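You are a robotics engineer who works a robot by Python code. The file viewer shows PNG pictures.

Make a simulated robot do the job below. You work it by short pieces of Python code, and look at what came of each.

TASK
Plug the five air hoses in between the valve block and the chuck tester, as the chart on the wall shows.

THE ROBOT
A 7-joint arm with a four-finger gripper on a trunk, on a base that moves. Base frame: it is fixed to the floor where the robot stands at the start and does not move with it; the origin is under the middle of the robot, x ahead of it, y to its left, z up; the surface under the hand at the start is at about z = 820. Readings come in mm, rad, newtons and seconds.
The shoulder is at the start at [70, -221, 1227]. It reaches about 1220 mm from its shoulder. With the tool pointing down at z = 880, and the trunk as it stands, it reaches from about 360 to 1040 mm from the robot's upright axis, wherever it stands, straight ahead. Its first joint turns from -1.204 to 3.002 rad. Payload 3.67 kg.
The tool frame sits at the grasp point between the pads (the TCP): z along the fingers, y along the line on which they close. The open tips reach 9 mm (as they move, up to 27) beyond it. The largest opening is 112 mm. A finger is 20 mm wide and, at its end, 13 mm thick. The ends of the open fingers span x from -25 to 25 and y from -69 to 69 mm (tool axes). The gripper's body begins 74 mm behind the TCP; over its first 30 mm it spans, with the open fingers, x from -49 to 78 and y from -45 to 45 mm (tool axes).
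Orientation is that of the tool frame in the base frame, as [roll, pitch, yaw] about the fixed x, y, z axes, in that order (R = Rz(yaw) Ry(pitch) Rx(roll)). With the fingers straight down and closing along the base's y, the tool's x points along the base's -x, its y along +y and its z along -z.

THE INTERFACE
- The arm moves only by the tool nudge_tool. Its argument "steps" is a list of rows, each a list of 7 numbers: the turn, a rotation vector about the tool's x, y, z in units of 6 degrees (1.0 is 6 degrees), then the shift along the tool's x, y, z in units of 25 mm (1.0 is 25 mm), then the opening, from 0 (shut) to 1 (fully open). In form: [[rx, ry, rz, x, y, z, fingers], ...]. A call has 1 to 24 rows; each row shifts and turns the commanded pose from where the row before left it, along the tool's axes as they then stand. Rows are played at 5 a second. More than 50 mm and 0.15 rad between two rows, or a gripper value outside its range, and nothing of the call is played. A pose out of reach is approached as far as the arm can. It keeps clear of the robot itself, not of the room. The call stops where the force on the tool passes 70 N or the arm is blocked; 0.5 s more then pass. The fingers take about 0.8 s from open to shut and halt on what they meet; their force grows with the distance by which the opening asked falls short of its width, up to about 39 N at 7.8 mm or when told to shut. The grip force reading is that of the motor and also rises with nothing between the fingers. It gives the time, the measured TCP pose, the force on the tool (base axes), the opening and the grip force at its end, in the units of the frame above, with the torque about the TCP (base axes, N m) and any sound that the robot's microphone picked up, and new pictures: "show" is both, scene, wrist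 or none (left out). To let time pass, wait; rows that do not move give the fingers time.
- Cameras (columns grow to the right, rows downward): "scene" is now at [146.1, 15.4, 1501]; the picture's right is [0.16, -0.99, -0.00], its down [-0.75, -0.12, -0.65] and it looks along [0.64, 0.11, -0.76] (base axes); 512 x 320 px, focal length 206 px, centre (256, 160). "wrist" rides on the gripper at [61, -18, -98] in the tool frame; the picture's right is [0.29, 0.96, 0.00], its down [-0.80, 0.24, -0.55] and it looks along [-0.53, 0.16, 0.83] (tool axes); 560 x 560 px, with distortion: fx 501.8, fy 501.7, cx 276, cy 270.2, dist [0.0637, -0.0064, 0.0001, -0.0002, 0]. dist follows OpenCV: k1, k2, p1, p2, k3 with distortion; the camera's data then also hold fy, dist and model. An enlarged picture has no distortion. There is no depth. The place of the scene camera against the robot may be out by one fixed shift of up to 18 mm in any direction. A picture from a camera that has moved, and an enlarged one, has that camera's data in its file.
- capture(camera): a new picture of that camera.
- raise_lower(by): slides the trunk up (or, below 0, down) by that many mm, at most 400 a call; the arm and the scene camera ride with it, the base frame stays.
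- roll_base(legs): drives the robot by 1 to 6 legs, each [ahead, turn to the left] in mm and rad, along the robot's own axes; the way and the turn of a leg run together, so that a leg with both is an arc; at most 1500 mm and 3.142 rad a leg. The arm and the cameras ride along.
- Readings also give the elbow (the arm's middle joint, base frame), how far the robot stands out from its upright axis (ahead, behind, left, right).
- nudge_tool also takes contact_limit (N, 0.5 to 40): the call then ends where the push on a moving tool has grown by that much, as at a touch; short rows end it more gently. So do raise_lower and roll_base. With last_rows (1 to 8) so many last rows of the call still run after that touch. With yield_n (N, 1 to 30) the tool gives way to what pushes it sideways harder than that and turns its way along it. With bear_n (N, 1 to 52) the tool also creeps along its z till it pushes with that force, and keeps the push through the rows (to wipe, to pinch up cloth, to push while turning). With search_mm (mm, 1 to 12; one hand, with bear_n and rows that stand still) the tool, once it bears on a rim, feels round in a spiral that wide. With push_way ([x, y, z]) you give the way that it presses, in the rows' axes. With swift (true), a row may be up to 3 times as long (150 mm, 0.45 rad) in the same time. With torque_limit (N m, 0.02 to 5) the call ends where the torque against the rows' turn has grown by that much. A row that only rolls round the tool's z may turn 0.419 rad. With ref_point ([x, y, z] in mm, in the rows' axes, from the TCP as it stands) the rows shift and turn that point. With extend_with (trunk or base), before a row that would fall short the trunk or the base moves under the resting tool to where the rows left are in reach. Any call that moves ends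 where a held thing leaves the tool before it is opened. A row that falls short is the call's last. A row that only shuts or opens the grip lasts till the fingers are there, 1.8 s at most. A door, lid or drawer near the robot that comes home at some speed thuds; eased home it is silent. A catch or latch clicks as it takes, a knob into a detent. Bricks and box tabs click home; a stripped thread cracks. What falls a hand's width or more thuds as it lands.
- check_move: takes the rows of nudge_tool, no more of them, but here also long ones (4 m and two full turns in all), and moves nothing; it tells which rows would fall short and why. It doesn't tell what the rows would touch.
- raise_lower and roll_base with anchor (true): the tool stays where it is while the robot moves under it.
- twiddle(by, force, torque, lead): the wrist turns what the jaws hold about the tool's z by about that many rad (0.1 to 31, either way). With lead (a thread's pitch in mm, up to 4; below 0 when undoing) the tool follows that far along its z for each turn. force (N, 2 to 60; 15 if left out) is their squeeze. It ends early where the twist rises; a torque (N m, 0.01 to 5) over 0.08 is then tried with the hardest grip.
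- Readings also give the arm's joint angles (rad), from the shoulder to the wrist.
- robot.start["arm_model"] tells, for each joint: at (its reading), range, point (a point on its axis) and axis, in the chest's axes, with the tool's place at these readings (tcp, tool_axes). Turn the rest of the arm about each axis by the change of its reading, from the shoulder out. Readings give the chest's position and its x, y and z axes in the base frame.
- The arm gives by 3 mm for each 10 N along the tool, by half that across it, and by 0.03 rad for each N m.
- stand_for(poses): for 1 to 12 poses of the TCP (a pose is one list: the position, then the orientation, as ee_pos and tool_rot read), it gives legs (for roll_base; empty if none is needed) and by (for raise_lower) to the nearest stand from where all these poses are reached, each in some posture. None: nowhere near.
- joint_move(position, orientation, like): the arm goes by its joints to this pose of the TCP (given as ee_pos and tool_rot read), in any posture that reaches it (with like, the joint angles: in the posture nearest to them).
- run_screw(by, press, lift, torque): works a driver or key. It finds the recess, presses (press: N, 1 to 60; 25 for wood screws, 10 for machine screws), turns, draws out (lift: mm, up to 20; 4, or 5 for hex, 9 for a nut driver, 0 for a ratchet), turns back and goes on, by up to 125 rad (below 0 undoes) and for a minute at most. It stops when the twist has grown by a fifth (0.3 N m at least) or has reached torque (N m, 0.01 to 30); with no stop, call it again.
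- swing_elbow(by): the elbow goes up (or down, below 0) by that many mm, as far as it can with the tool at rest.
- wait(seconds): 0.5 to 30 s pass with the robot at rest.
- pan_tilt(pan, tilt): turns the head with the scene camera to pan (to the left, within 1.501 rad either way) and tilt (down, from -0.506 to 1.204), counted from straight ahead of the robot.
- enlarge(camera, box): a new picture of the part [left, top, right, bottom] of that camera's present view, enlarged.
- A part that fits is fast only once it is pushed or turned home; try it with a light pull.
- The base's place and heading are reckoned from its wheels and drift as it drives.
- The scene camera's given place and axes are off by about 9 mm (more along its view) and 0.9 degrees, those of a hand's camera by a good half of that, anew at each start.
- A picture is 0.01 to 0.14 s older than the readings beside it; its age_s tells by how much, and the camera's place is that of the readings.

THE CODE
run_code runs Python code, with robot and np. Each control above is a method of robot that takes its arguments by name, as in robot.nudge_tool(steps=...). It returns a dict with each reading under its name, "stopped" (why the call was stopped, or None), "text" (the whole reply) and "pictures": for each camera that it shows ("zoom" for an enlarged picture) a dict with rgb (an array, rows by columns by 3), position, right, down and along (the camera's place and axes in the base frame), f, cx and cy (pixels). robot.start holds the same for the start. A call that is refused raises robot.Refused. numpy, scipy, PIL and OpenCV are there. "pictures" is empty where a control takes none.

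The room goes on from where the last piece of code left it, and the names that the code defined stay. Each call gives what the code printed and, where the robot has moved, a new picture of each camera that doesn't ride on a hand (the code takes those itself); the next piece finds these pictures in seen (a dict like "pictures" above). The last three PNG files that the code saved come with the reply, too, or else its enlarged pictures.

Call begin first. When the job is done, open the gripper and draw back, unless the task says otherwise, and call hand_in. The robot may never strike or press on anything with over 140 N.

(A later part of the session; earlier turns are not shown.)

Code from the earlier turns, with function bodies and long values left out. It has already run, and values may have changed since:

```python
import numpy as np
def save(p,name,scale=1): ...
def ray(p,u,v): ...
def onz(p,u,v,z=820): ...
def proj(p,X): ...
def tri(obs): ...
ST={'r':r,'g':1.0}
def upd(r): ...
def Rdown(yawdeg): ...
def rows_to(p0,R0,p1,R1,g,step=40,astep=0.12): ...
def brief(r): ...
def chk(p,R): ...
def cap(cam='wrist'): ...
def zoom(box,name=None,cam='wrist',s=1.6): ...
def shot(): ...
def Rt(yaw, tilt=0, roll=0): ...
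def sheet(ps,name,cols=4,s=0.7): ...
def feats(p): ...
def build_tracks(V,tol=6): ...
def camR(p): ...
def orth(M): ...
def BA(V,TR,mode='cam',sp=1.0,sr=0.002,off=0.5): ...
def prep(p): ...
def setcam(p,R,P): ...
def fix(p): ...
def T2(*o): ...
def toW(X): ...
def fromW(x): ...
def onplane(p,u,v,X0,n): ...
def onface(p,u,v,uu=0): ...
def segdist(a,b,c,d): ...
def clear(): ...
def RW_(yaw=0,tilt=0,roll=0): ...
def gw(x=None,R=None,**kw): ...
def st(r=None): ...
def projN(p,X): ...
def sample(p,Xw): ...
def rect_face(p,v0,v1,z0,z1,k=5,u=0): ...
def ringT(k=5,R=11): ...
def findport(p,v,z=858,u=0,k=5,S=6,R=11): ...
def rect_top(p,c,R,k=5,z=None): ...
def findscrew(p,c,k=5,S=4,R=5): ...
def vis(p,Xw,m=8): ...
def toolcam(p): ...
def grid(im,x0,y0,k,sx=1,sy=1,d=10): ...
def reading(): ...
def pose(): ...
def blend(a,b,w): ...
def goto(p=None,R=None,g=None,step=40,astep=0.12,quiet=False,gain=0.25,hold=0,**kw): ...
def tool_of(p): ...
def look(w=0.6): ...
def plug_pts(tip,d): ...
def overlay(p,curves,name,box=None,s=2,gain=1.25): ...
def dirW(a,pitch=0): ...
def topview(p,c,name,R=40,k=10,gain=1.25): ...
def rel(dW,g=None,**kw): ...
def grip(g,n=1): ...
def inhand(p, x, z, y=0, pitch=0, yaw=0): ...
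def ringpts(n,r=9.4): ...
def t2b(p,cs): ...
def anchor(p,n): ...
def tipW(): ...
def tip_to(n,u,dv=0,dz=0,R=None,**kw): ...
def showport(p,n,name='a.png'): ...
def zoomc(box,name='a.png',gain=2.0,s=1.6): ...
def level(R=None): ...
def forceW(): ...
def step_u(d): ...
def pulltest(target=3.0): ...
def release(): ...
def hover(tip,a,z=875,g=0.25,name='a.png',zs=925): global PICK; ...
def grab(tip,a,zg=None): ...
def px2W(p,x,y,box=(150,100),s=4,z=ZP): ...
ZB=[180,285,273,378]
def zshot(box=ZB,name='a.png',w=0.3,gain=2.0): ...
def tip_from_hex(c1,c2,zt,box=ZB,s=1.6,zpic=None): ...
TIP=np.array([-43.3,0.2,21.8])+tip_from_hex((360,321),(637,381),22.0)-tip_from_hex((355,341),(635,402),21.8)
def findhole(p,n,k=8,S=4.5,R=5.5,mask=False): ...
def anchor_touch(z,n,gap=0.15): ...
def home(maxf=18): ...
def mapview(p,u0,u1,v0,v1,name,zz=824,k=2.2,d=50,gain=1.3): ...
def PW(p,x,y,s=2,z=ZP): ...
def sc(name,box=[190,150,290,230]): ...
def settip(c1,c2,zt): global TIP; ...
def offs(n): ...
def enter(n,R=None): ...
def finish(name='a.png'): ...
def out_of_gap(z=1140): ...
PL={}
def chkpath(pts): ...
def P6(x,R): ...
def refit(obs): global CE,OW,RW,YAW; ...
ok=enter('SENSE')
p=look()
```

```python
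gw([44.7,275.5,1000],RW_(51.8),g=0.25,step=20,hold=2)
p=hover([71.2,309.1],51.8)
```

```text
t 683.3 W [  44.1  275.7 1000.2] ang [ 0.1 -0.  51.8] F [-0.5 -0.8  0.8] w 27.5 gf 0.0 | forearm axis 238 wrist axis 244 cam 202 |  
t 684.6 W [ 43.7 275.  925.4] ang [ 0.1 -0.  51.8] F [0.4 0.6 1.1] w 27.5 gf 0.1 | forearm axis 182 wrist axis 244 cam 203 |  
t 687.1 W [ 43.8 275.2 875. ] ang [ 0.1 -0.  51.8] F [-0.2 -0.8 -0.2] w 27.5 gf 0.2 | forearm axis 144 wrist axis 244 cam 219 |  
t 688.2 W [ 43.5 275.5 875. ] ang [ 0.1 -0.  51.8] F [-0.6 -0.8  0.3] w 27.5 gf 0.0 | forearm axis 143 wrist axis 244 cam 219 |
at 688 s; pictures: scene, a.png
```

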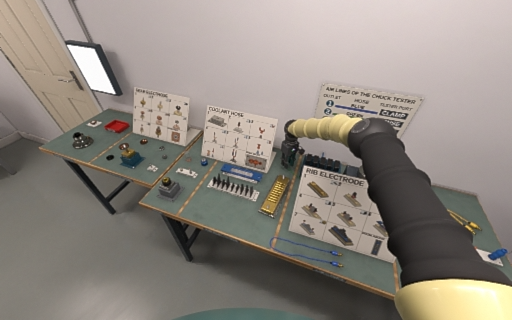

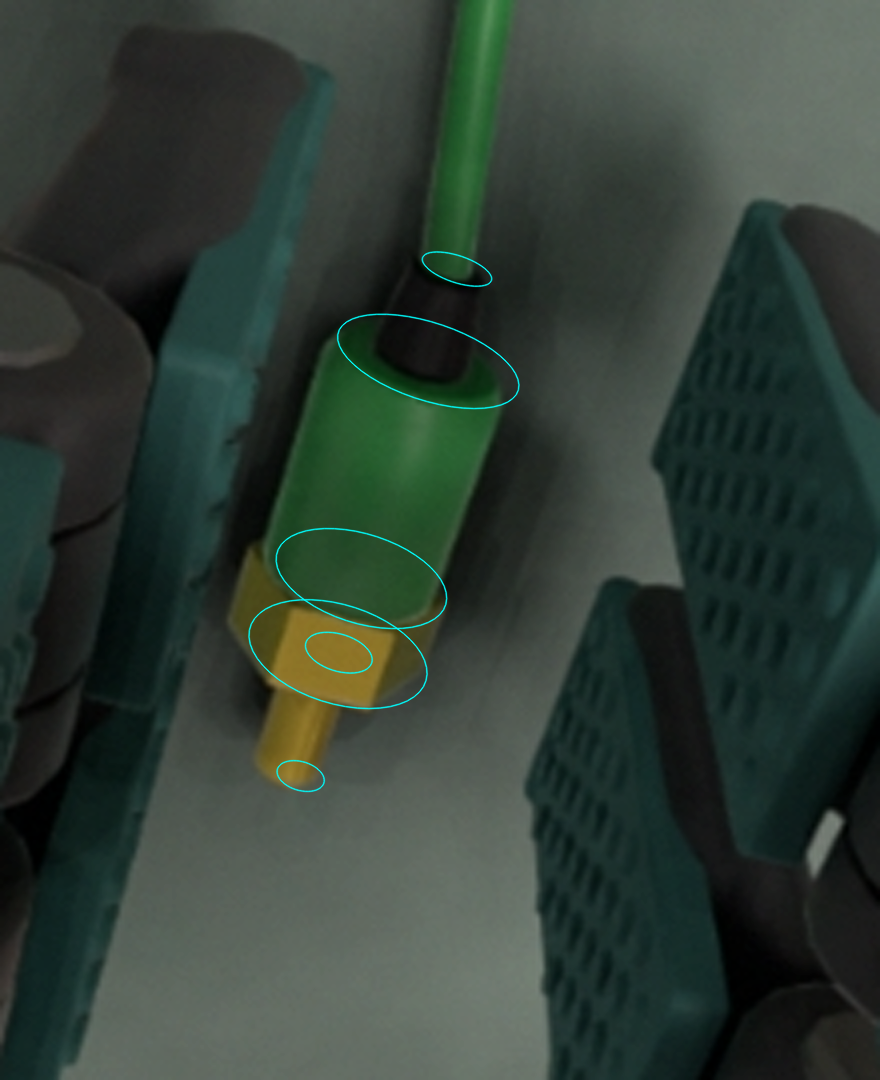

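```python
t=px2W(p,289,773)
grab(t+0.3*dirW(51.8),51.8)
ZT=toW(pose()[0])[2]-828;print(ZT)
gw([42,273,865],step=5)
gw([28,263,890],step=7,contact_limit=4)
gw([-20,245,925],step=8,contact_limit=4)
gw([-56,185,930],RW_(25),step=8,astep=0.08)
gw([-56,132.2,925],RW_(0),step=8,astep=0.08)
gw([-55,132.2,905],RW_(0),step=7)
p,z=zshot(w=0.5,gain=1.5,name='c.png');save(p,'w.png',1.6)
```

```text
t 689.6 W [ 45.5 274.8 860.4] ang [ 0.1 -0.  51.8] F [-0.5 -0.1  0.4] w 27.5 gf 0.0 | forearm axis 131 wrist axis 245 cam 227 |  
t 691.3 W [ 45.6 274.5 849.9] ang [ 0.1 -0.1 51.9] F [-0.1  0.5  0.6] w 27.5 gf 0.1 | forearm axis 123 wrist axis 245 cam 232 |  
t 692.3 W [ 46.  274.1 850.3] ang [ 0.2 -0.1 51.9] F [-0.2  0.2  0.2] w 27.5 gf 0.0 | forearm axis 123 wrist axis 246 cam 232 |  
t 693.1 W [ 46.  274.1 850.3] ang [ 0.2 -0.1 51.9] F [ 0.1 -1.   0.8] w 17.5 gf 14.9 | forearm axis 122 wrist axis 246 cam 232 |  
t 693.9 W [ 46.  274.1 850.3] ang [ 0.2 -0.1 51.9] F [-0.8  0.4  1.5] w 17.5 gf 38.4 | forearm axis 123 wrist axis 246 cam 232 |  
22.29600838918543
t 695.2 W [ 41.7 273.3 864.6] ang [ 0.  -0.1 51.9] F [ 0.1 -0.1 -0.7] w 17.5 gf 38.9 | forearm axis 134 wrist axis 241 cam 221 |  
t 696.9 W [ 27.6 263.  889.6] ang [-0.1 -0.1 51.9] F [ 0.4 -0.1 -1.2] w 17.5 gf 38.9 | forearm axis 154 wrist axis 224 cam 197 |  
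t 699.8 W [-19.9 244.9 925.3] ang [-0.2 -0.1 51.9] F [ 0.   0.4 -0.4] w 17.5 gf 38.8 | forearm axis 162 wrist axis 173 cam 139 |  
t 702.2 W [-55.9 185.2 929.9] ang [ 0.1  0.  25. ] F [ 0.4 -0.  -0.5] w 17.5 gf 38.9 | forearm axis 142 wrist axis 125 cam 77 |  
t 704.0 W [-56.4 132.3 925. ] ang [ 0.  -0.1  0. ] F [-0.6  0.6 -0.1] w 17.5 gf 39.1 | forearm axis 138 wrist axis 123 cam 66 |  
t 705.1 W [-54.6 132.5 904.7] ang [-0. -0.  0.] F [0.8 0.2 1. ] w 17.5 gf 39.0 | forearm axis 128 wrist axis 125 cam 82 |
at 706 s; pictures: scene, c.png, w.png
```

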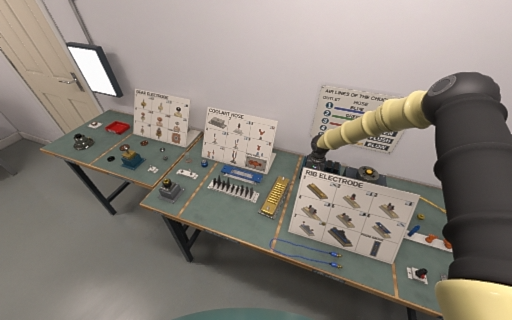

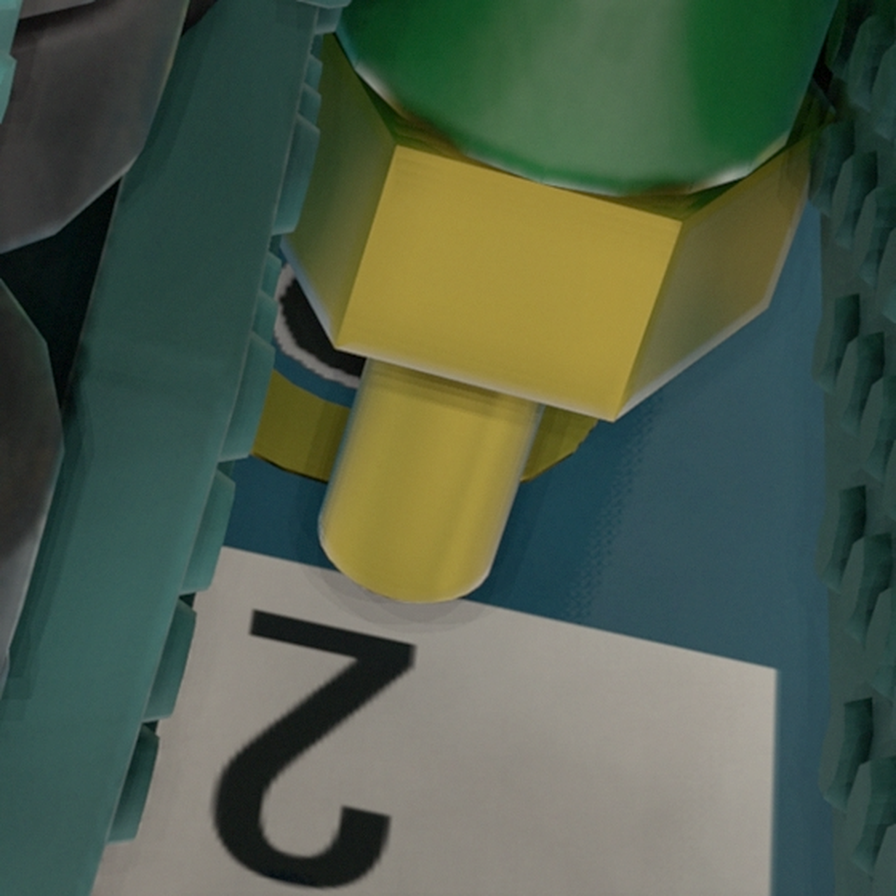

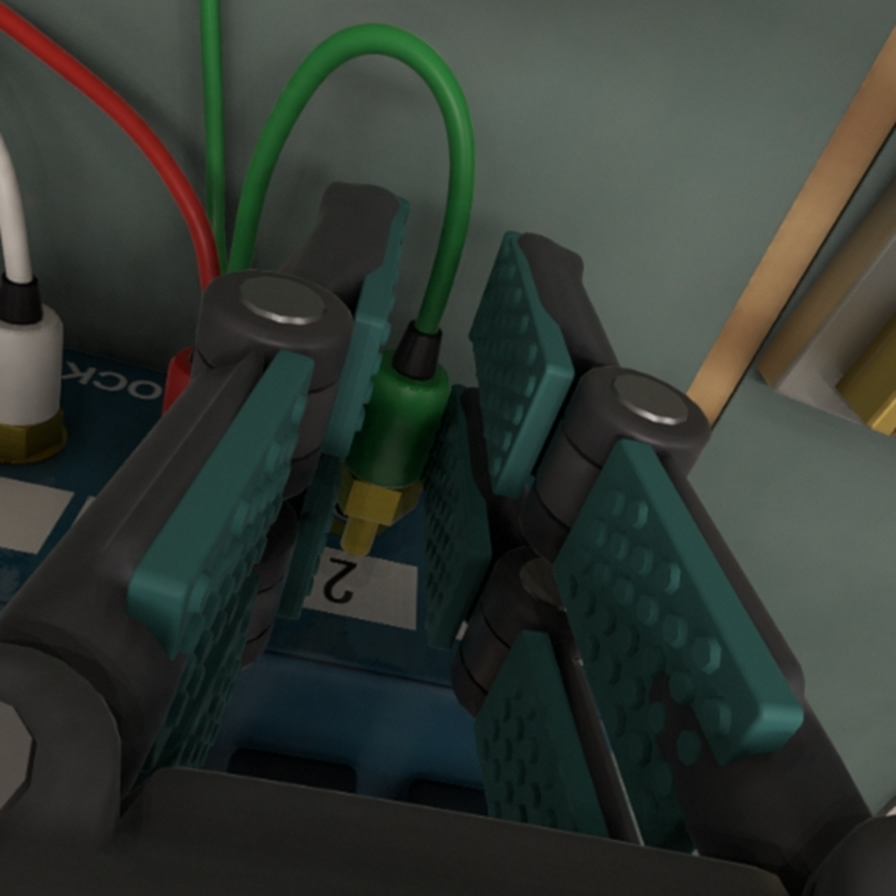

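```python
gw([-58,175,915],RW_(-20),step=6,astep=0.06)
p=look();save(p,'a.png',1.6)
```

```text
t 707.9 W [-57.6 174.6 915. ] ang [ -0.   0. -20.] F [ 0.6  0.2 -0.8] w 17.5 gf 39.0 | forearm axis 132 wrist axis 123 cam 71 |
at 709 s; pictures: scene, a.png
```

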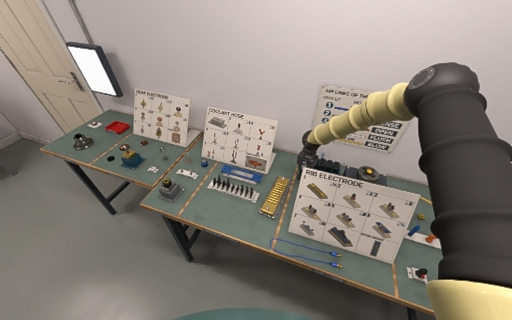

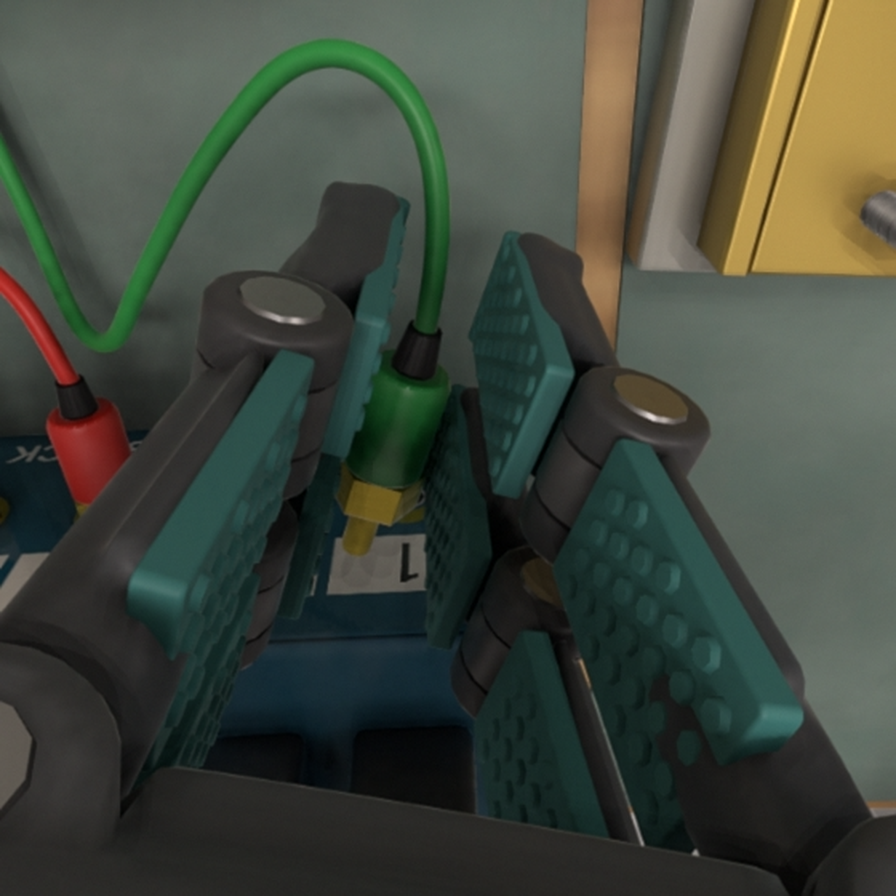

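```python
settip((336,347),(614,422),22.0)
TIP[1]+=0.3
gw([-57,170,882],RW_(0),step=6,astep=0.06,contact_limit=4)
gw([-55,132.2,882],RW_(0),step=5,contact_limit=3)
p,z=zshot(w=0.5,gain=1.5,name='c.png');save(p,'w.png',1.6)
```

```text
TIP [-44.142  -0.235  22.   ]
t 710.8 W [-57.1 170.1 882.2] ang [-0.   0.  -0.1] F [-0.2  1.1 -0.6] w 17.5 gf 39.0 | forearm axis 115 wrist axis 124 cam 99 |  
t 712.8 W [-54.8 132.4 882. ] ang [-0.   0.  -0.1] F [ 0.6  0.  -0.5] w 17.5 gf 39.1 | forearm axis 116 wrist axis 125 cam 100 |
at 714 s; pictures: scene, c.png, w.png
```

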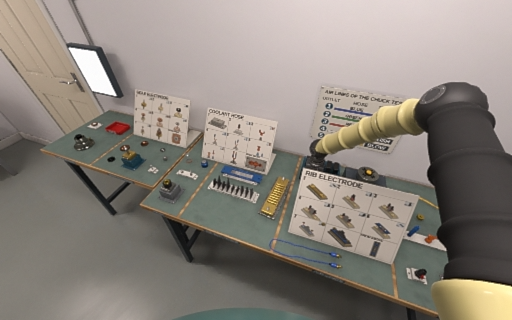

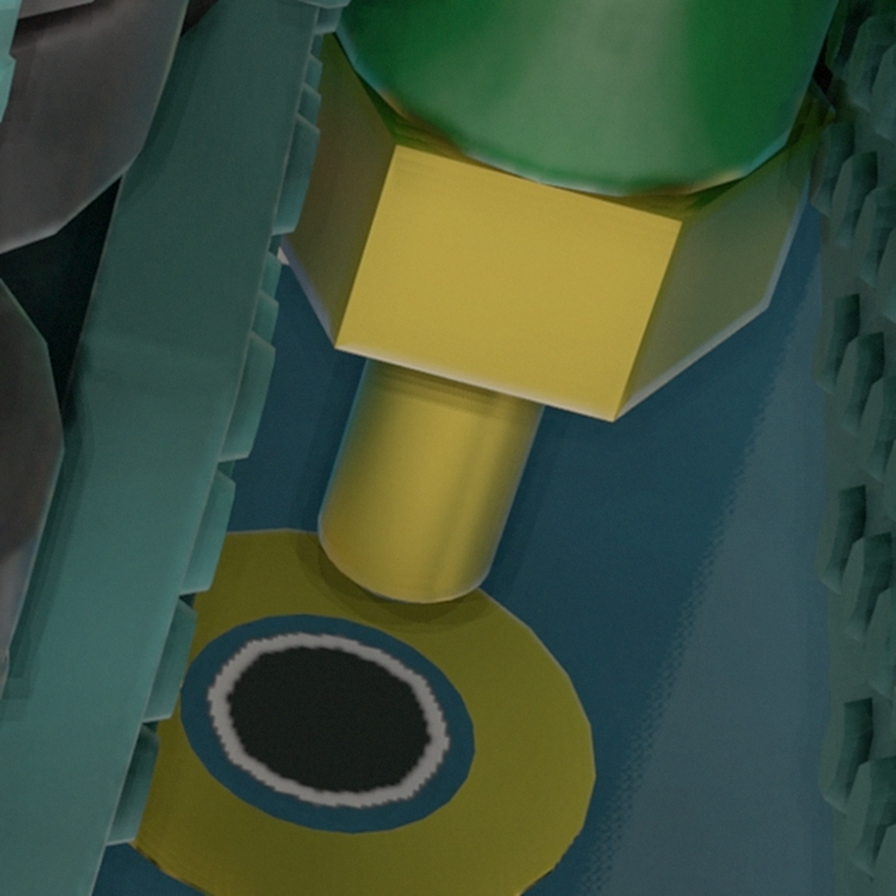

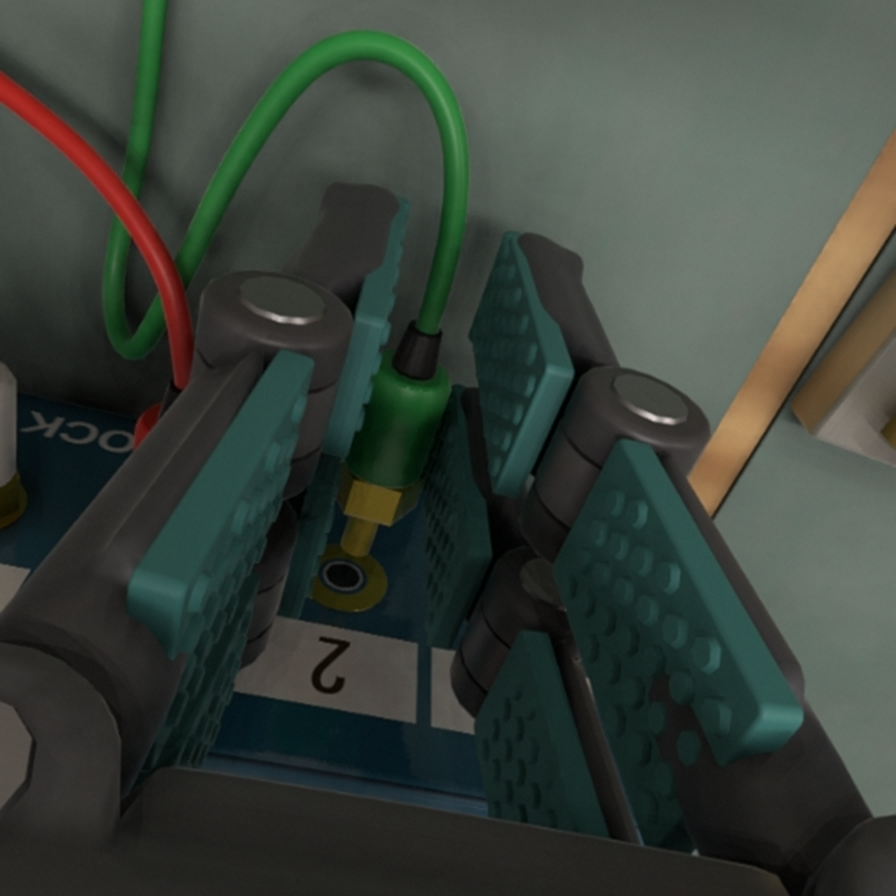

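```python
TIP=np.array([-44.4,0.1,22.0])
ok=enter('2');print(ok,offs('2'),forceW())
if ok: print(finish())
```

```text
t 714.3 W [-53.4 132.1 881.8] ang [0. 0. 0.] F [ 0.5 -0.1  0.6] w 17.5 gf 38.9 | forearm axis 117 wrist axis 126 cam 101 |  
   tip [-8.  0.  0.]
hole offset [ 0.   0.  -0.5] score 0.93
t 716.1 W [-48.9 132.1 882.2] ang [0. 0. 0.] F [-0.2 -0.1  0. ] w 17.5 gf 38.7 | forearm axis 120 wrist axis 131 cam 103 |  
   tip [-3.5  0.   0.4]
hole offset [0.    0.125 0.125] score 0.92
  before [-3.584 -0.212  0.148]
t 720.0 W [-42.7 131.3 881.6] ang [-0.1  0.1 -0.1] F [ 0.  -0.5 -0.5] w 17.5 gf 38.8 | forearm axis 124 wrist axis 137 cam 107 | stopped in row 12: the force on the tool changed by as much as was asked; the commanded pose now lies on the row's line, as far along as the tool got 
   tip [ 2.691 -0.901 -0.245]
hole offset [ 0.    -0.625 -2.875] score 0.83
touch offset [-0.15  -0.036  2.7  ]
t 722.3 W [-48.  132.2 884.6] ang [-0.1  0.1 -0.1] F [0.  0.  0.5] w 17.5 gf 38.7 | forearm axis 122 wrist axis 132 cam 101 |  
t 722.9 W [-47.1 132.1 882.2] ang [0. 0. 0.] F [-1.4  1.   1.2] w 17.5 gf 38.5 | forearm axis 121 wrist axis 133 cam 104 |  
   tip [-1.7 -0.   0.4]
hole offset [ 0.    -0.5   -0.125] score 0.88
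  before [-1.7    0.5    0.525]
t 725.2 W [-45.6 132.4 879.6] ang [-0.1  0.1 -0. ] F [-2.4 -0.4  2.2] w 17.5 gf 38.9 | forearm axis 121 wrist axis 134 cam 107 | stopped in row 4: the force on the tool changed by as much as was asked; the commanded pose now lies on the row's line, as far along as the tool got 
   tip [-0.204  0.244 -2.245]
hole offset [ 0.    -0.125 -1.375] score 0.90
touch offset [-0.15   0.471 -0.928]
t 726.8 W [-48.  132.6 880.9] ang [-0.1  0.  -0. ] F [-0.7 -0.5  0.3] w 17.5 gf 38.8 | forearm axis 120 wrist axis 132 cam 104 |  
t 727.4 W [-47.1 132.1 882.2] ang [0. 0. 0.] F [-0.2  0.1 -0.1] w 17.5 gf 38.7 | forearm axis 121 wrist axis 133 cam 104 |  
   tip [-1.7 -0.   0.4]
hole offset [ 0.     0.875 -3.25 ] score 0.53
  before [-1.7   -0.875  3.65 ]
t 731.5 W [-41.3 133.7 880.3] ang [-0.3 -0.  -0.3] F [-1.1 -3.9  0.5] w 17.5 gf 38.9 | forearm axis 124 wrist axis 138 cam 109 | stopped in row 13: the force on the tool changed by as much as was asked; the commanded pose now lies on the row's line, as far along as the tool got 
   tip [ 4.078  1.221 -1.5  ]
True [ 4.041  0.657 -1.103] [-0.145 -3.887 -0.44 ]
t 736.0 W [-36.3 132.1 880.9] ang [-0.2  0.1 -0.2] F [-4.5  1.9  1.1] w 17.5 gf 38.9 | forearm axis 128 wrist axis 144 cam 111 |  
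  depth 9.0 [-4.8  1.3  0.7] False
t 739.2 W [-31.6 132.4 881.2] ang [-0.2  0.2 -0.2] F [-10.1  -1.    1.5] w 17.5 gf 38.6 | forearm axis 132 wrist axis 149 cam 114 |  
  depth 13.7 [-9.7 -1.2  1.8] False
  >> heard: snap
t 741.2 W [-31.6 132.4 881.5] ang [-0.2  0.3 -0.1] F [-10.4  -0.3   1.7] w 17.5 gf 38.1 | forearm axis 132 wrist axis 149 cam 114 |  
  depth 13.7 [-9.8 -0.3  1.7] True
t 743.0 W [-30.2 132.1 882.1] ang [-0.1  0.4 -0.1] F [-10.4   0.   -0.5] w 17.5 gf 38.4 | forearm axis 133 wrist axis 151 cam 115 |  
  depth 15.0 [-11.    0.1  -0.3] True
t 744.9 W [-29.4 132.  882.2] ang [-0.2  0.5 -0.1] F [-15.4  -0.   -0.9] w 17.5 gf 39.2 | forearm axis 134 wrist axis 152 cam 115 |  
  depth 15.8 [-15.8  -0.8   0.3] True
  back -2.0 F [-10.9   0.4   1.8]
  back -4.0 F [-3.4 -0.6 -1. ]
  back -5.4 F [-1.5  0.4  0.8]
  back -6.4 F [ 2.7  0.6 -1. ]
  back -6.7 F [ 2.6  0.4 -1.3]
  back -7.0 F [ 1.9  1.8 -1.3]
  back -7.3 F [ 2.   2.  -1.5]
  back -7.6 F [ 1.9  2.1 -1. ]
  back -7.9 F [ 2.1  2.1 -0.9]
  back -8.2 F [ 2.1  1.4 -1.4]
  back -8.5 F [ 4.6  2.4 -2. ]
snap True holds True
t 757.7 W [-30.8 131.6 881.8] ang [-0.1  0.   0.1] F [0.1 0.1 0.4] w 24.2 gf 0.1 | forearm axis 132 wrist axis 149 cam 114 |  
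t 759.1 W [-33.3 131.6 906.6] ang [-0.   0.1  0.1] F [ 1.  -0.4 -0.2] w 24.2 gf 0.0 | forearm axis 145 wrist axis 147 cam 95 |  
True
at 759 s; pictures: scene, b.png, a.png
```

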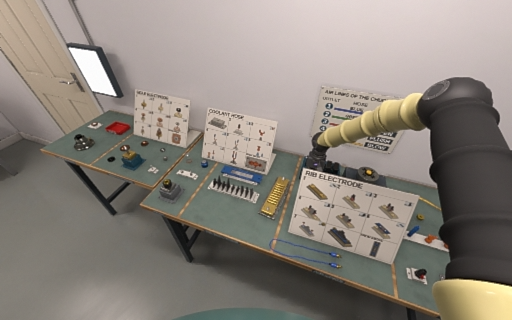

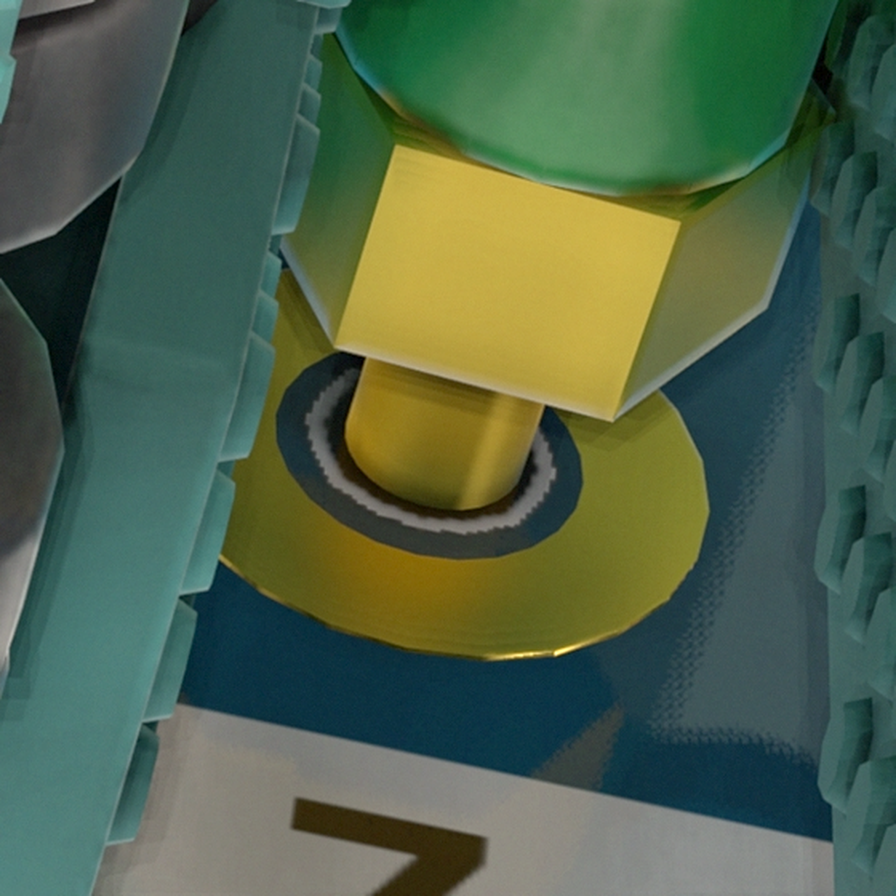

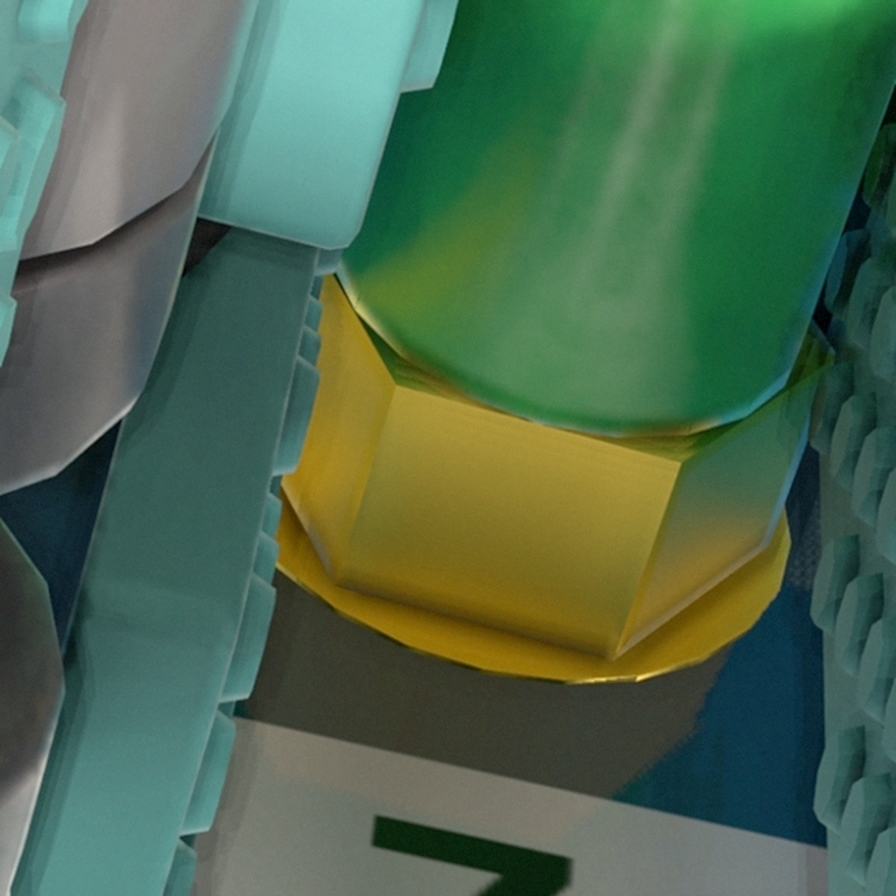

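```python
def enter(n,R=None):
    R=RW_(0) if R is None else R
    r=tip_to(n,-9,R=R,step=4,contact_limit=4)
    if r['stopped']: print('touched on the way');return False
    p,z=zshot(name=None,w=0.5);anchor(z,n)
    tip_to(n,-4.5,dz=0.4,R=R,step=2)
    for k in range(5):
        p,z=zshot(w=0.15 if k==0 else 0.0,name=None);anchor(z,n);print('  before',offs(n))
        r=tip_to(n,7,dz=0.4,step=0.7,contact_limit=8)
        p,z=zshot(w=0.4,name='b.png')
        if offs(n)[0]>2.2: return True
        off,s=anchor_touch(z,n)
        if s<0.5: print('no ring');return False
        if np.hypot(off[1],off[2]-0.3)<0.9:
            r=rel([8,-off[1],0.3-off[2]],step=0.6,contact_limit=13)
            p,z=zshot(w=0.4,name='b.png');print('  after push',offs(n),forceW())
            if offs(n)[0]>3.5 and not r['stopped']: return True
            if offs(n)[0]>4.0: return True
            off,s=anchor_touch(z,n)
        rel([-3.5,0,0],gain=0.0)
        tip_to(n,-3.5,dz=0.4,R=R,step=2)
    return False
out_of_gap()
gw([-60,90,1230],RW_(-90,-10),step=30)
pg=look();save(pg,'b.png',1.6)
T,a_=PL['Br'];c=T-43.3*dirW(a_)
chkpath([([c[0],c[1],1200],RW_(a_)),([c[0],c[1],850],RW_(a_))])
gw([c[0],c[1],1200],RW_(a_),step=30)
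gw([c[0],c[1],1000],RW_(a_),g=0.25,step=25)
p=hover(T[:2],a_)
save(p,'w.png',1.6)
```

```text
t 761.2 W [-35.9 131.3 999.9] ang [-0.  0.  0.] F [-0.1 -0.8 -0.6] w 24.2 gf 0.0 | forearm axis 200 wrist axis 144 cam 78 |  
t 763.1 W [ -36.1  131.5 1139.8] ang [ 0.  -0.1  0. ] F [-0.5 -0.6  0.5] w 112.2 gf 0.1 | forearm axis 314 wrist axis 155 cam 187 |  
t 766.4 W [ -60.5   90.1 1229.6] ang [  0.1  10.  -90. ] F [ 0.8  0.  -0.6] w 112.2 gf 0.0 | forearm axis 384 wrist axis 189 cam 291 |  
4 every row is in reach
t 770.5 W [-404.3  -16.5 1200. ] ang [  0.    0.1 -87.3] F [-0.5 -0.5 -0.5] w 112.2 gf 0.1 | forearm axis 409 wrist axis 257 cam 342 |  
t 772.8 W [-404.2  -16.1 1000.2] ang [ -0.   -0.  -87.3] F [-0.6 -0.2  0.4] w 28.6 gf 0.0 | forearm axis 267 wrist axis 228 cam 253 |  
t 774.6 W [-404.   -15.9  925. ] ang [ -0.   -0.  -87.3] F [-0.3  0.4  0.5] w 28.6 gf 0.1 | forearm axis 237 wrist axis 228 cam 254 |  
t 777.1 W [-404.1  -16.3  875.4] ang [ -0.   -0.  -87.3] F [-0.1  0.4 -0.3] w 28.6 gf 0.1 | forearm axis 228 wrist axis 228 cam 267 |  
t 778.1 W [-404.5  -16.8  875.5] ang [ -0.1  -0.1 -87.3] F [-0.1 -0.3 -0.3] w 28.6 gf 0.1 | forearm axis 228 wrist axis 228 cam 267 |
at 778 s; pictures: scene, b.png, a.png, w.png
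```

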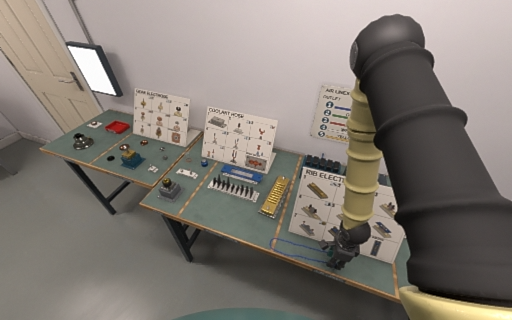

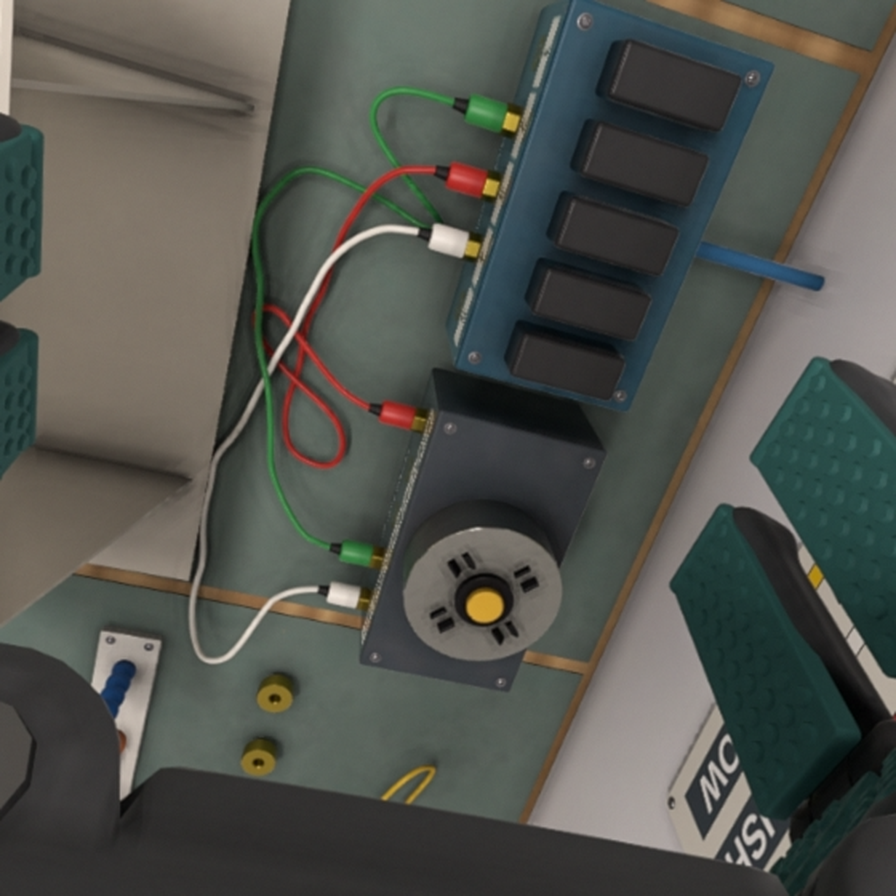

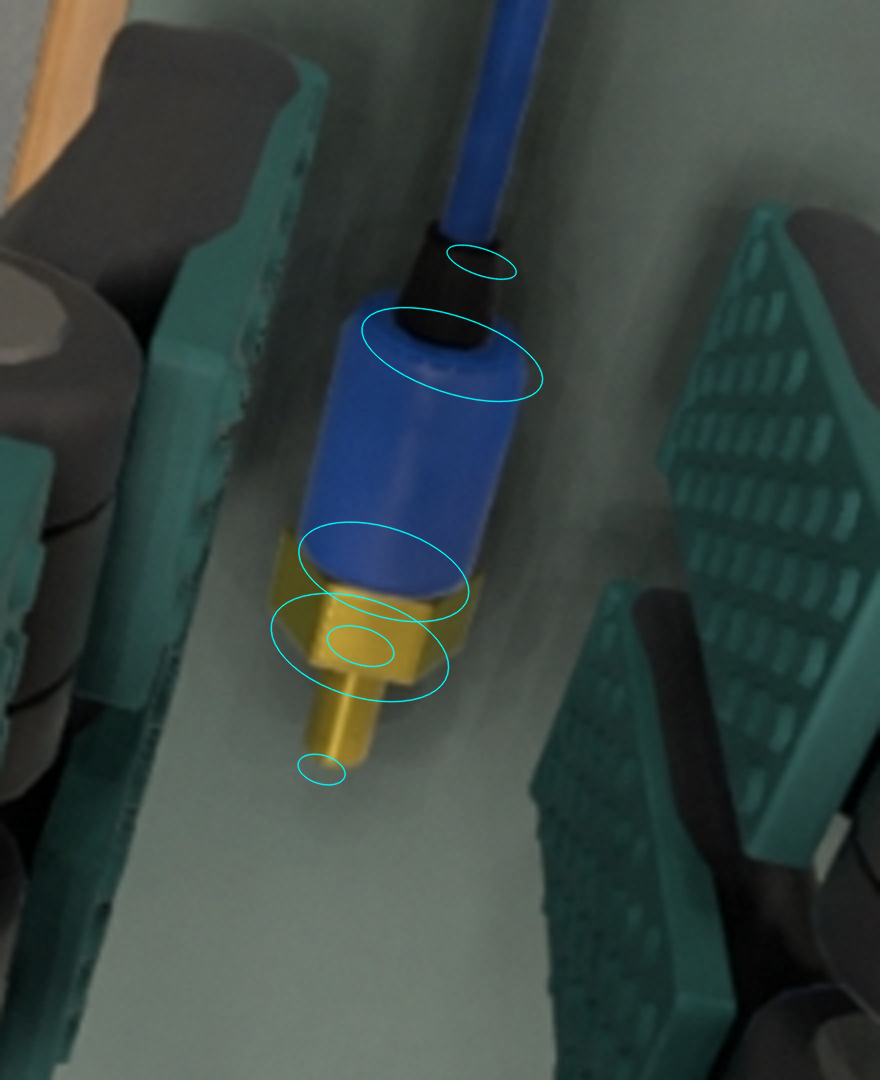

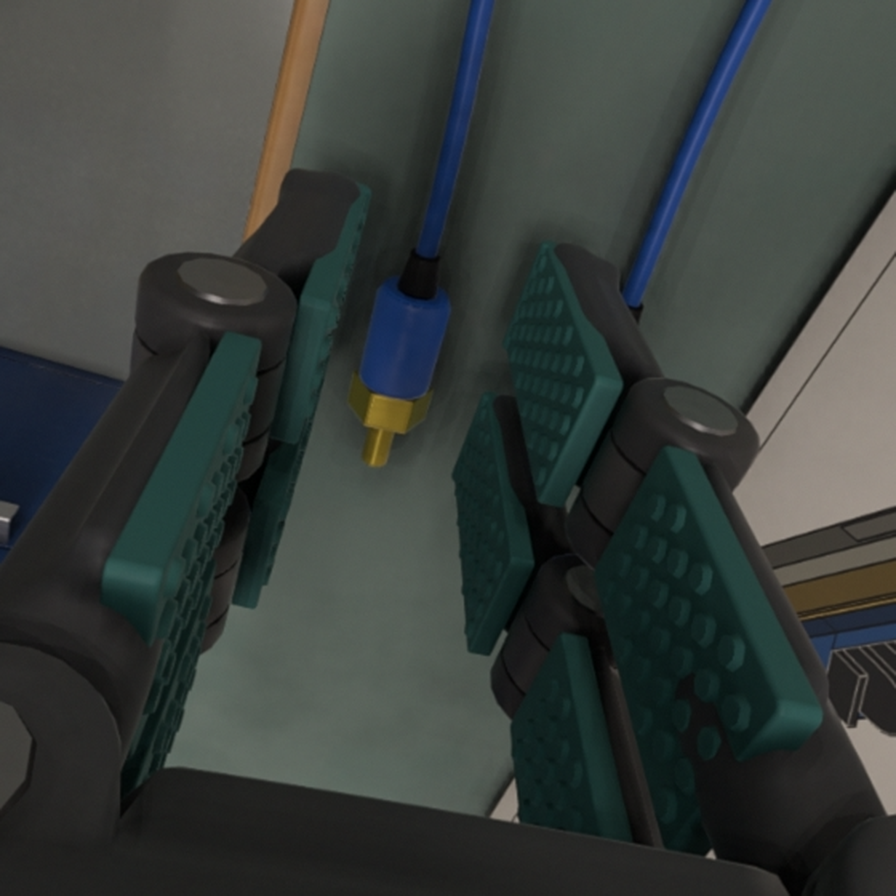

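```python
t=px2W(p,338,755);b=px2W(p,468,236);aa=np.degrees(np.arctan2(*(t-b)[1::-1]));print(t,aa)
grab(t+0.2*dirW(aa),aa)
ZT=toW(pose()[0])[2]-828;print(ZT)
z=zoomc(ZB,'a.png',1.5)
x=toW(pose()[0])
gw([x[0],x[1],900],step=10)
gw([-380,-20,1100],step=12)
gw([-365,-40,1300],step=10)
sc('b.png',[230,130,450,290])
gw([-365,-50,1400],step=8)
gw([-365,-50,1520],RW_(-90),step=8)
robot.wait(seconds=3)
zz=sc('c.png',[170,40,490,280]);
```

```text
[-401.092  -57.305  828.   ] -84.38579396649335
t 779.1 W [-405.2  -14.6  860. ] ang [  0.   -0.  -84.4] F [-0.5 -0.3 -0.3] w 28.6 gf 0.1 | forearm axis 226 wrist axis 229 cam 277 |  
t 780.8 W [-405.3  -14.4  849.5] ang [  0.1   0.  -84.5] F [-0.4 -0.2 -0.2] w 28.6 gf 0.1 | forearm axis 224 wrist axis 230 cam 281 |  
t 781.8 W [-405.4  -14.2  849.4] ang [  0.1   0.  -84.5] F [-0.2  0.1  0.1] w 28.6 gf 0.0 | forearm axis 224 wrist axis 230 cam 281 |  
t 782.6 W [-405.4  -14.2  849.4] ang [  0.1   0.  -84.5] F [-0.3  0.7  0.2] w 17.4 gf 15.4 | forearm axis 224 wrist axis 230 cam 281 |  
t 783.4 W [-405.4  -14.2  849.4] ang [  0.1   0.  -84.5] F [-0.5  0.6  0.2] w 17.4 gf 38.4 | forearm axis 225 wrist axis 230 cam 281 |  
21.396713871106044
t 785.1 W [-404.9  -14.8  900.3] ang [  0.1   0.  -84.5] F [ 0.4 -0.   0.4] w 17.4 gf 38.6 | forearm axis 233 wrist axis 229 cam 264 |  
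t 788.8 W [-380.5  -19.7 1100.1] ang [  0.1   0.1 -84.6] F [ 0.3  1.9 -0.1] w 17.4 gf 37.8 | forearm axis 315 wrist axis 205 cam 266 |  
t 793.5 W [-365.4  -39.5 1299.6] ang [  0.1   0.1 -84.6] F [-0.4  0.6 -1.3] w 17.4 gf 38.9 | forearm axis 478 wrist axis 289 cam 397 |  
  >> out of reach, approached as far as the arm can: row 9 (row 9: the arm would meet the robot's body; short by 3.0 mm and 0.0 rad)
t 796.3 W [-365.1  -46.6 1365.1] ang [  0.1   0.1 -84.6] F [-0.  -0.1 -0.4] w 17.4 gf 39.0 | forearm axis 539 wrist axis 341 cam 453 |  
  >> out of reach, approached as far as the arm can: row 1 (row 1: the arm would meet the robot's body; short by 7.0 mm and 0.0 rad)
t 796.6 W [-364.8  -46.5 1364.8] ang [  0.1   0.1 -84.7] F [-0.3  0.7 -0.5] w 17.4 gf 39.0 | forearm axis 539 wrist axis 341 cam 453 |
at 800 s; pictures: scene, a.png, b.png, c.png
```

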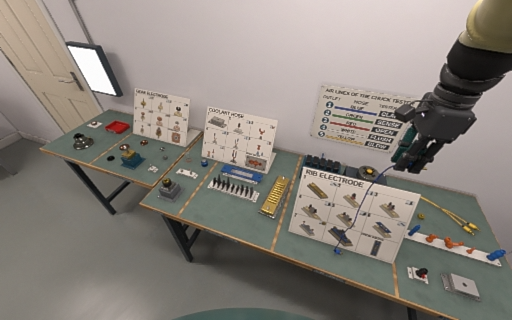

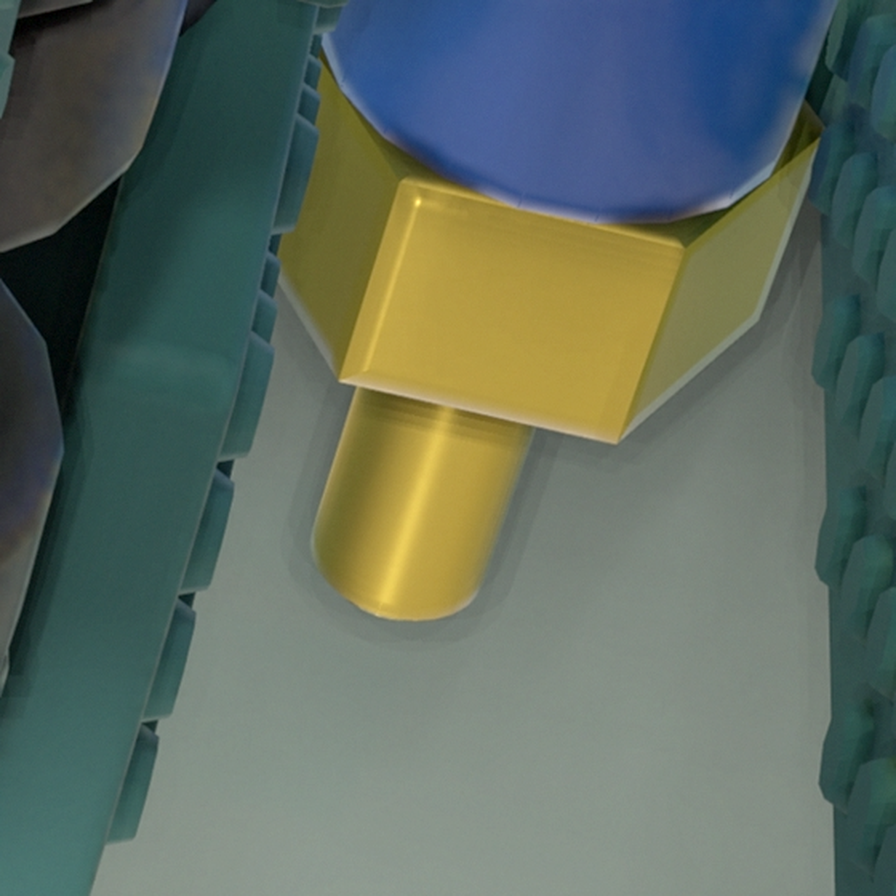

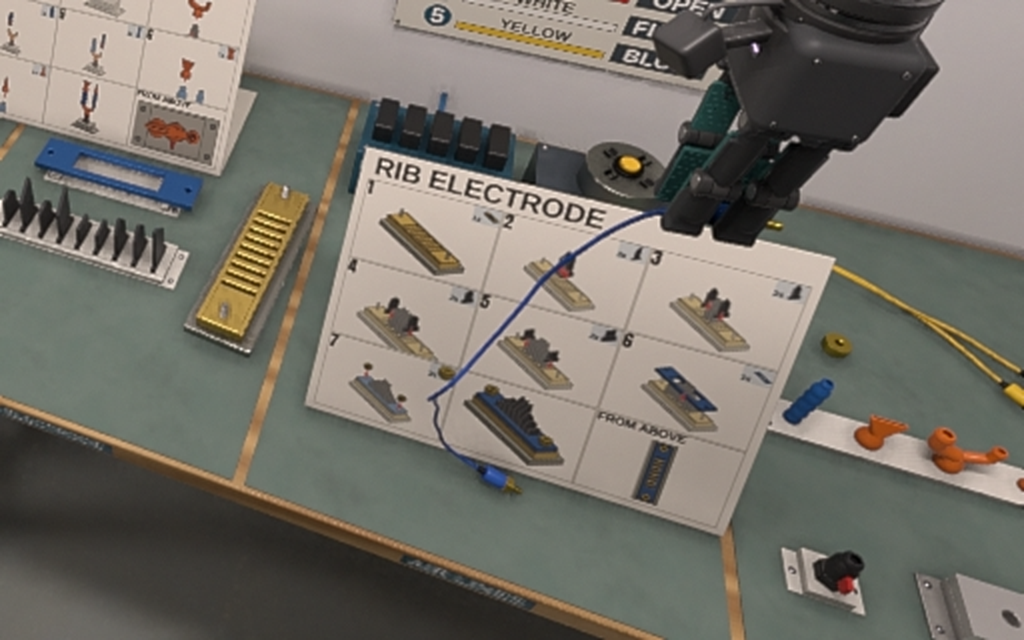

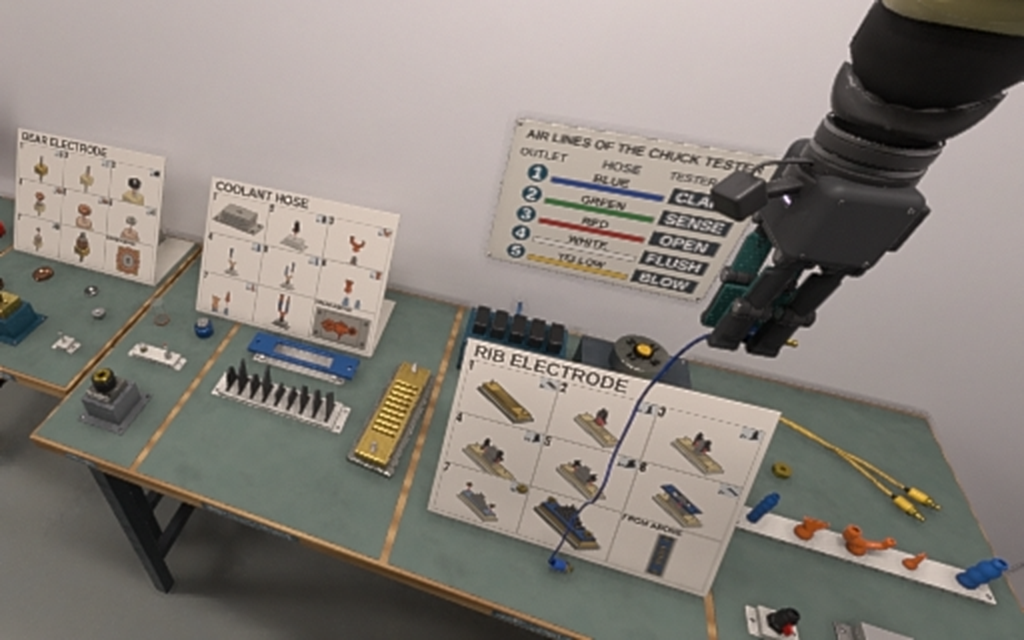

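```python
print(ST['r']['elbow'],ST['r']['joint angles'])
r=upd(robot.swing_elbow(by=-100));ST['est']=reading();print(r['elbow'],r['joint angles'],r['stopped'],r['stands out'])
chkpath([([-365,-46,1520],RW_(-88)),([-350,235,1520],RW_(-90)),([60,260,1500],RW_(-90)),([85,280,1415],RW_(-90))])
```

```text
[227.8, -73.7, 1879.8] [2.958, -0.257, -0.482, 2.29, 0.421, -0.846, 1.087]
[227.8, -73.7, 1879.8] [2.958, -0.257, -0.482, 2.29, 0.419, -0.846, 1.087] None [557.0, 280.0, 300.0, 422.0]
7 would fall short: row 1, 2, 3, 4, 5 (row 1: the arm would meet the robot's body; short by 156.0 mm and 0.052 rad; another posture of the arm reaches the last pose; with extend_with the robot looks for a place from which the rows are in reach)
at 800 s; pictures: scene
```

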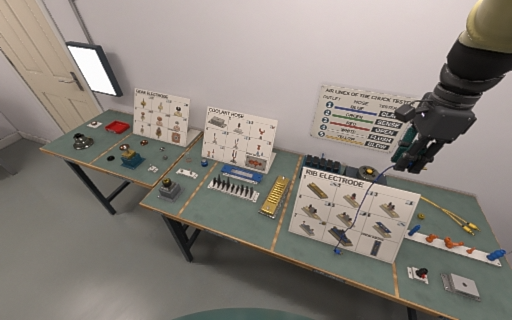

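```python
r=upd(robot.swing_elbow(by=40));ST['est']=reading();print(r['elbow'],r['joint angles'],r['stopped'],r['stands out'])
path=[([-365,-46,1520],RW_(-88)),([-350,235,1520],RW_(-90)),([60,260,1500],RW_(-90)),([85,280,1415],RW_(-90))]
chkpath(path)
```

```text
[227.8, -73.7, 1879.8] [2.958, -0.257, -0.482, 2.29, 0.419, -0.846, 1.087] None [557.0, 280.0, 300.0, 422.0]
7 would fall short: row 1, 2, 3, 4, 5 (row 1: the arm would meet the robot's body; short by 156.0 mm and 0.052 rad; another posture of the arm reaches the last pose; with extend_with the robot looks for a place from which the rows are in reach)
at 801 s; pictures: scene
```

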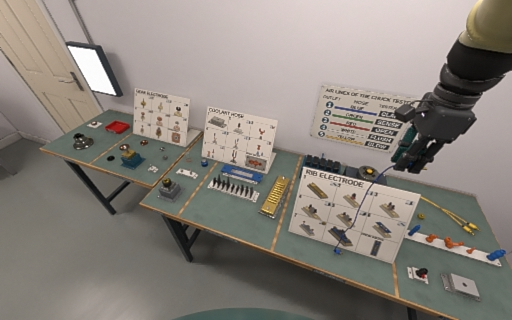

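```python
tail=[([-350,235,1520],RW_(-90)),([60,260,1500],RW_(-90))]
chkpath([([-365,100,1370],RW_(-88)),([-365,230,1400],RW_(-90))]+tail)
chkpath([([-365,100,1340],RW_(-88)),([-365,230,1380],RW_(-90))]+tail)
chkpath([([-330,-46,1400],RW_(-88)),([-300,-46,1520],RW_(-90))]+tail)
chkpath([([-365,-46,1400],RW_(-60)),([-365,-46,1520],RW_(-45))]+tail)
gw([-365,-30,1300],step=8)
r=upd(robot.swing_elbow(by=40));ST['est']=reading();print(r['elbow'],r['joint angles'],r['stopped'],r['stands out'])
chkpath(path)
```

```text
6 would fall short: row 1, 2, 3, 4, 5 (row 1: the arm would meet the robot's body; short by 147.0 mm and 0.052 rad; another posture of the arm reaches the last pose; with extend_with the robot looks for a place from which the rows are in reach)
6 would fall short: row 1, 2, 3, 4, 5 (row 1: the arm would meet the robot's body; short by 149.0 mm and 0.052 rad; another posture of the arm reaches the last pose; with extend_with the robot looks for a place from which the rows are in reach)
7 would fall short: row 2, 3, 4, 5 (row 2: the arm would meet the robot's body; short by 97.0 mm and 0.017 rad; another posture of the arm reaches the last pose; with extend_with the robot looks for a place from which the rows are in reach)
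7 would fall short: row 1, 2, 3, 4, 5, 6 (row 1: the arm would meet the robot's body; short by 35.0 mm and 0.419 rad; another posture of the arm reaches the last pose; with extend_with the robot looks for a place from which the rows are in reach)
t 802.9 W [-364.7  -29.8 1300.4] ang [  0.1   0.1 -84.7] F [-1.3 -0.7  0.3] w 17.4 gf 39.3 | forearm axis 479 wrist axis 289 cam 397 |  
[286.0, -132.8, 1887.5] [2.923, -0.094, -0.339, 2.339, 0.267, -0.642, 1.297] None [564.0, 280.0, 300.0, 403.0]
8 would fall short: row 1, 2, 3, 4, 5, 6 (row 1: the arm would meet the robot's body; short by 52.0 mm and 0.017 rad; another posture of the arm reaches the last pose; with extend_with the robot looks for a place from which the rows are in reach)
at 804 s; pictures: scene
```

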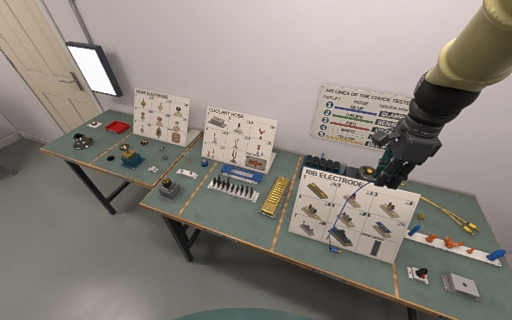

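```python
r=upd(robot.swing_elbow(by=-70));ST['est']=reading();print(r['elbow'],r['joint angles'],r['stopped'],r['stands out'])
chkpath(path)
```

```text
[278.9, -69.4, 1868.9] [2.873, -0.218, -0.415, 2.339, 0.485, -0.695, 1.08] None [564.0, 280.0, 300.0, 407.0]
8 would fall short: row 1, 2, 3, 4, 5 (row 1: the arm would meet the robot's body; short by 61.0 mm and 0.017 rad; another posture of the arm reaches the last pose; with extend_with the robot looks for a place from which the rows are in reach)
at 805 s; pictures: scene
```

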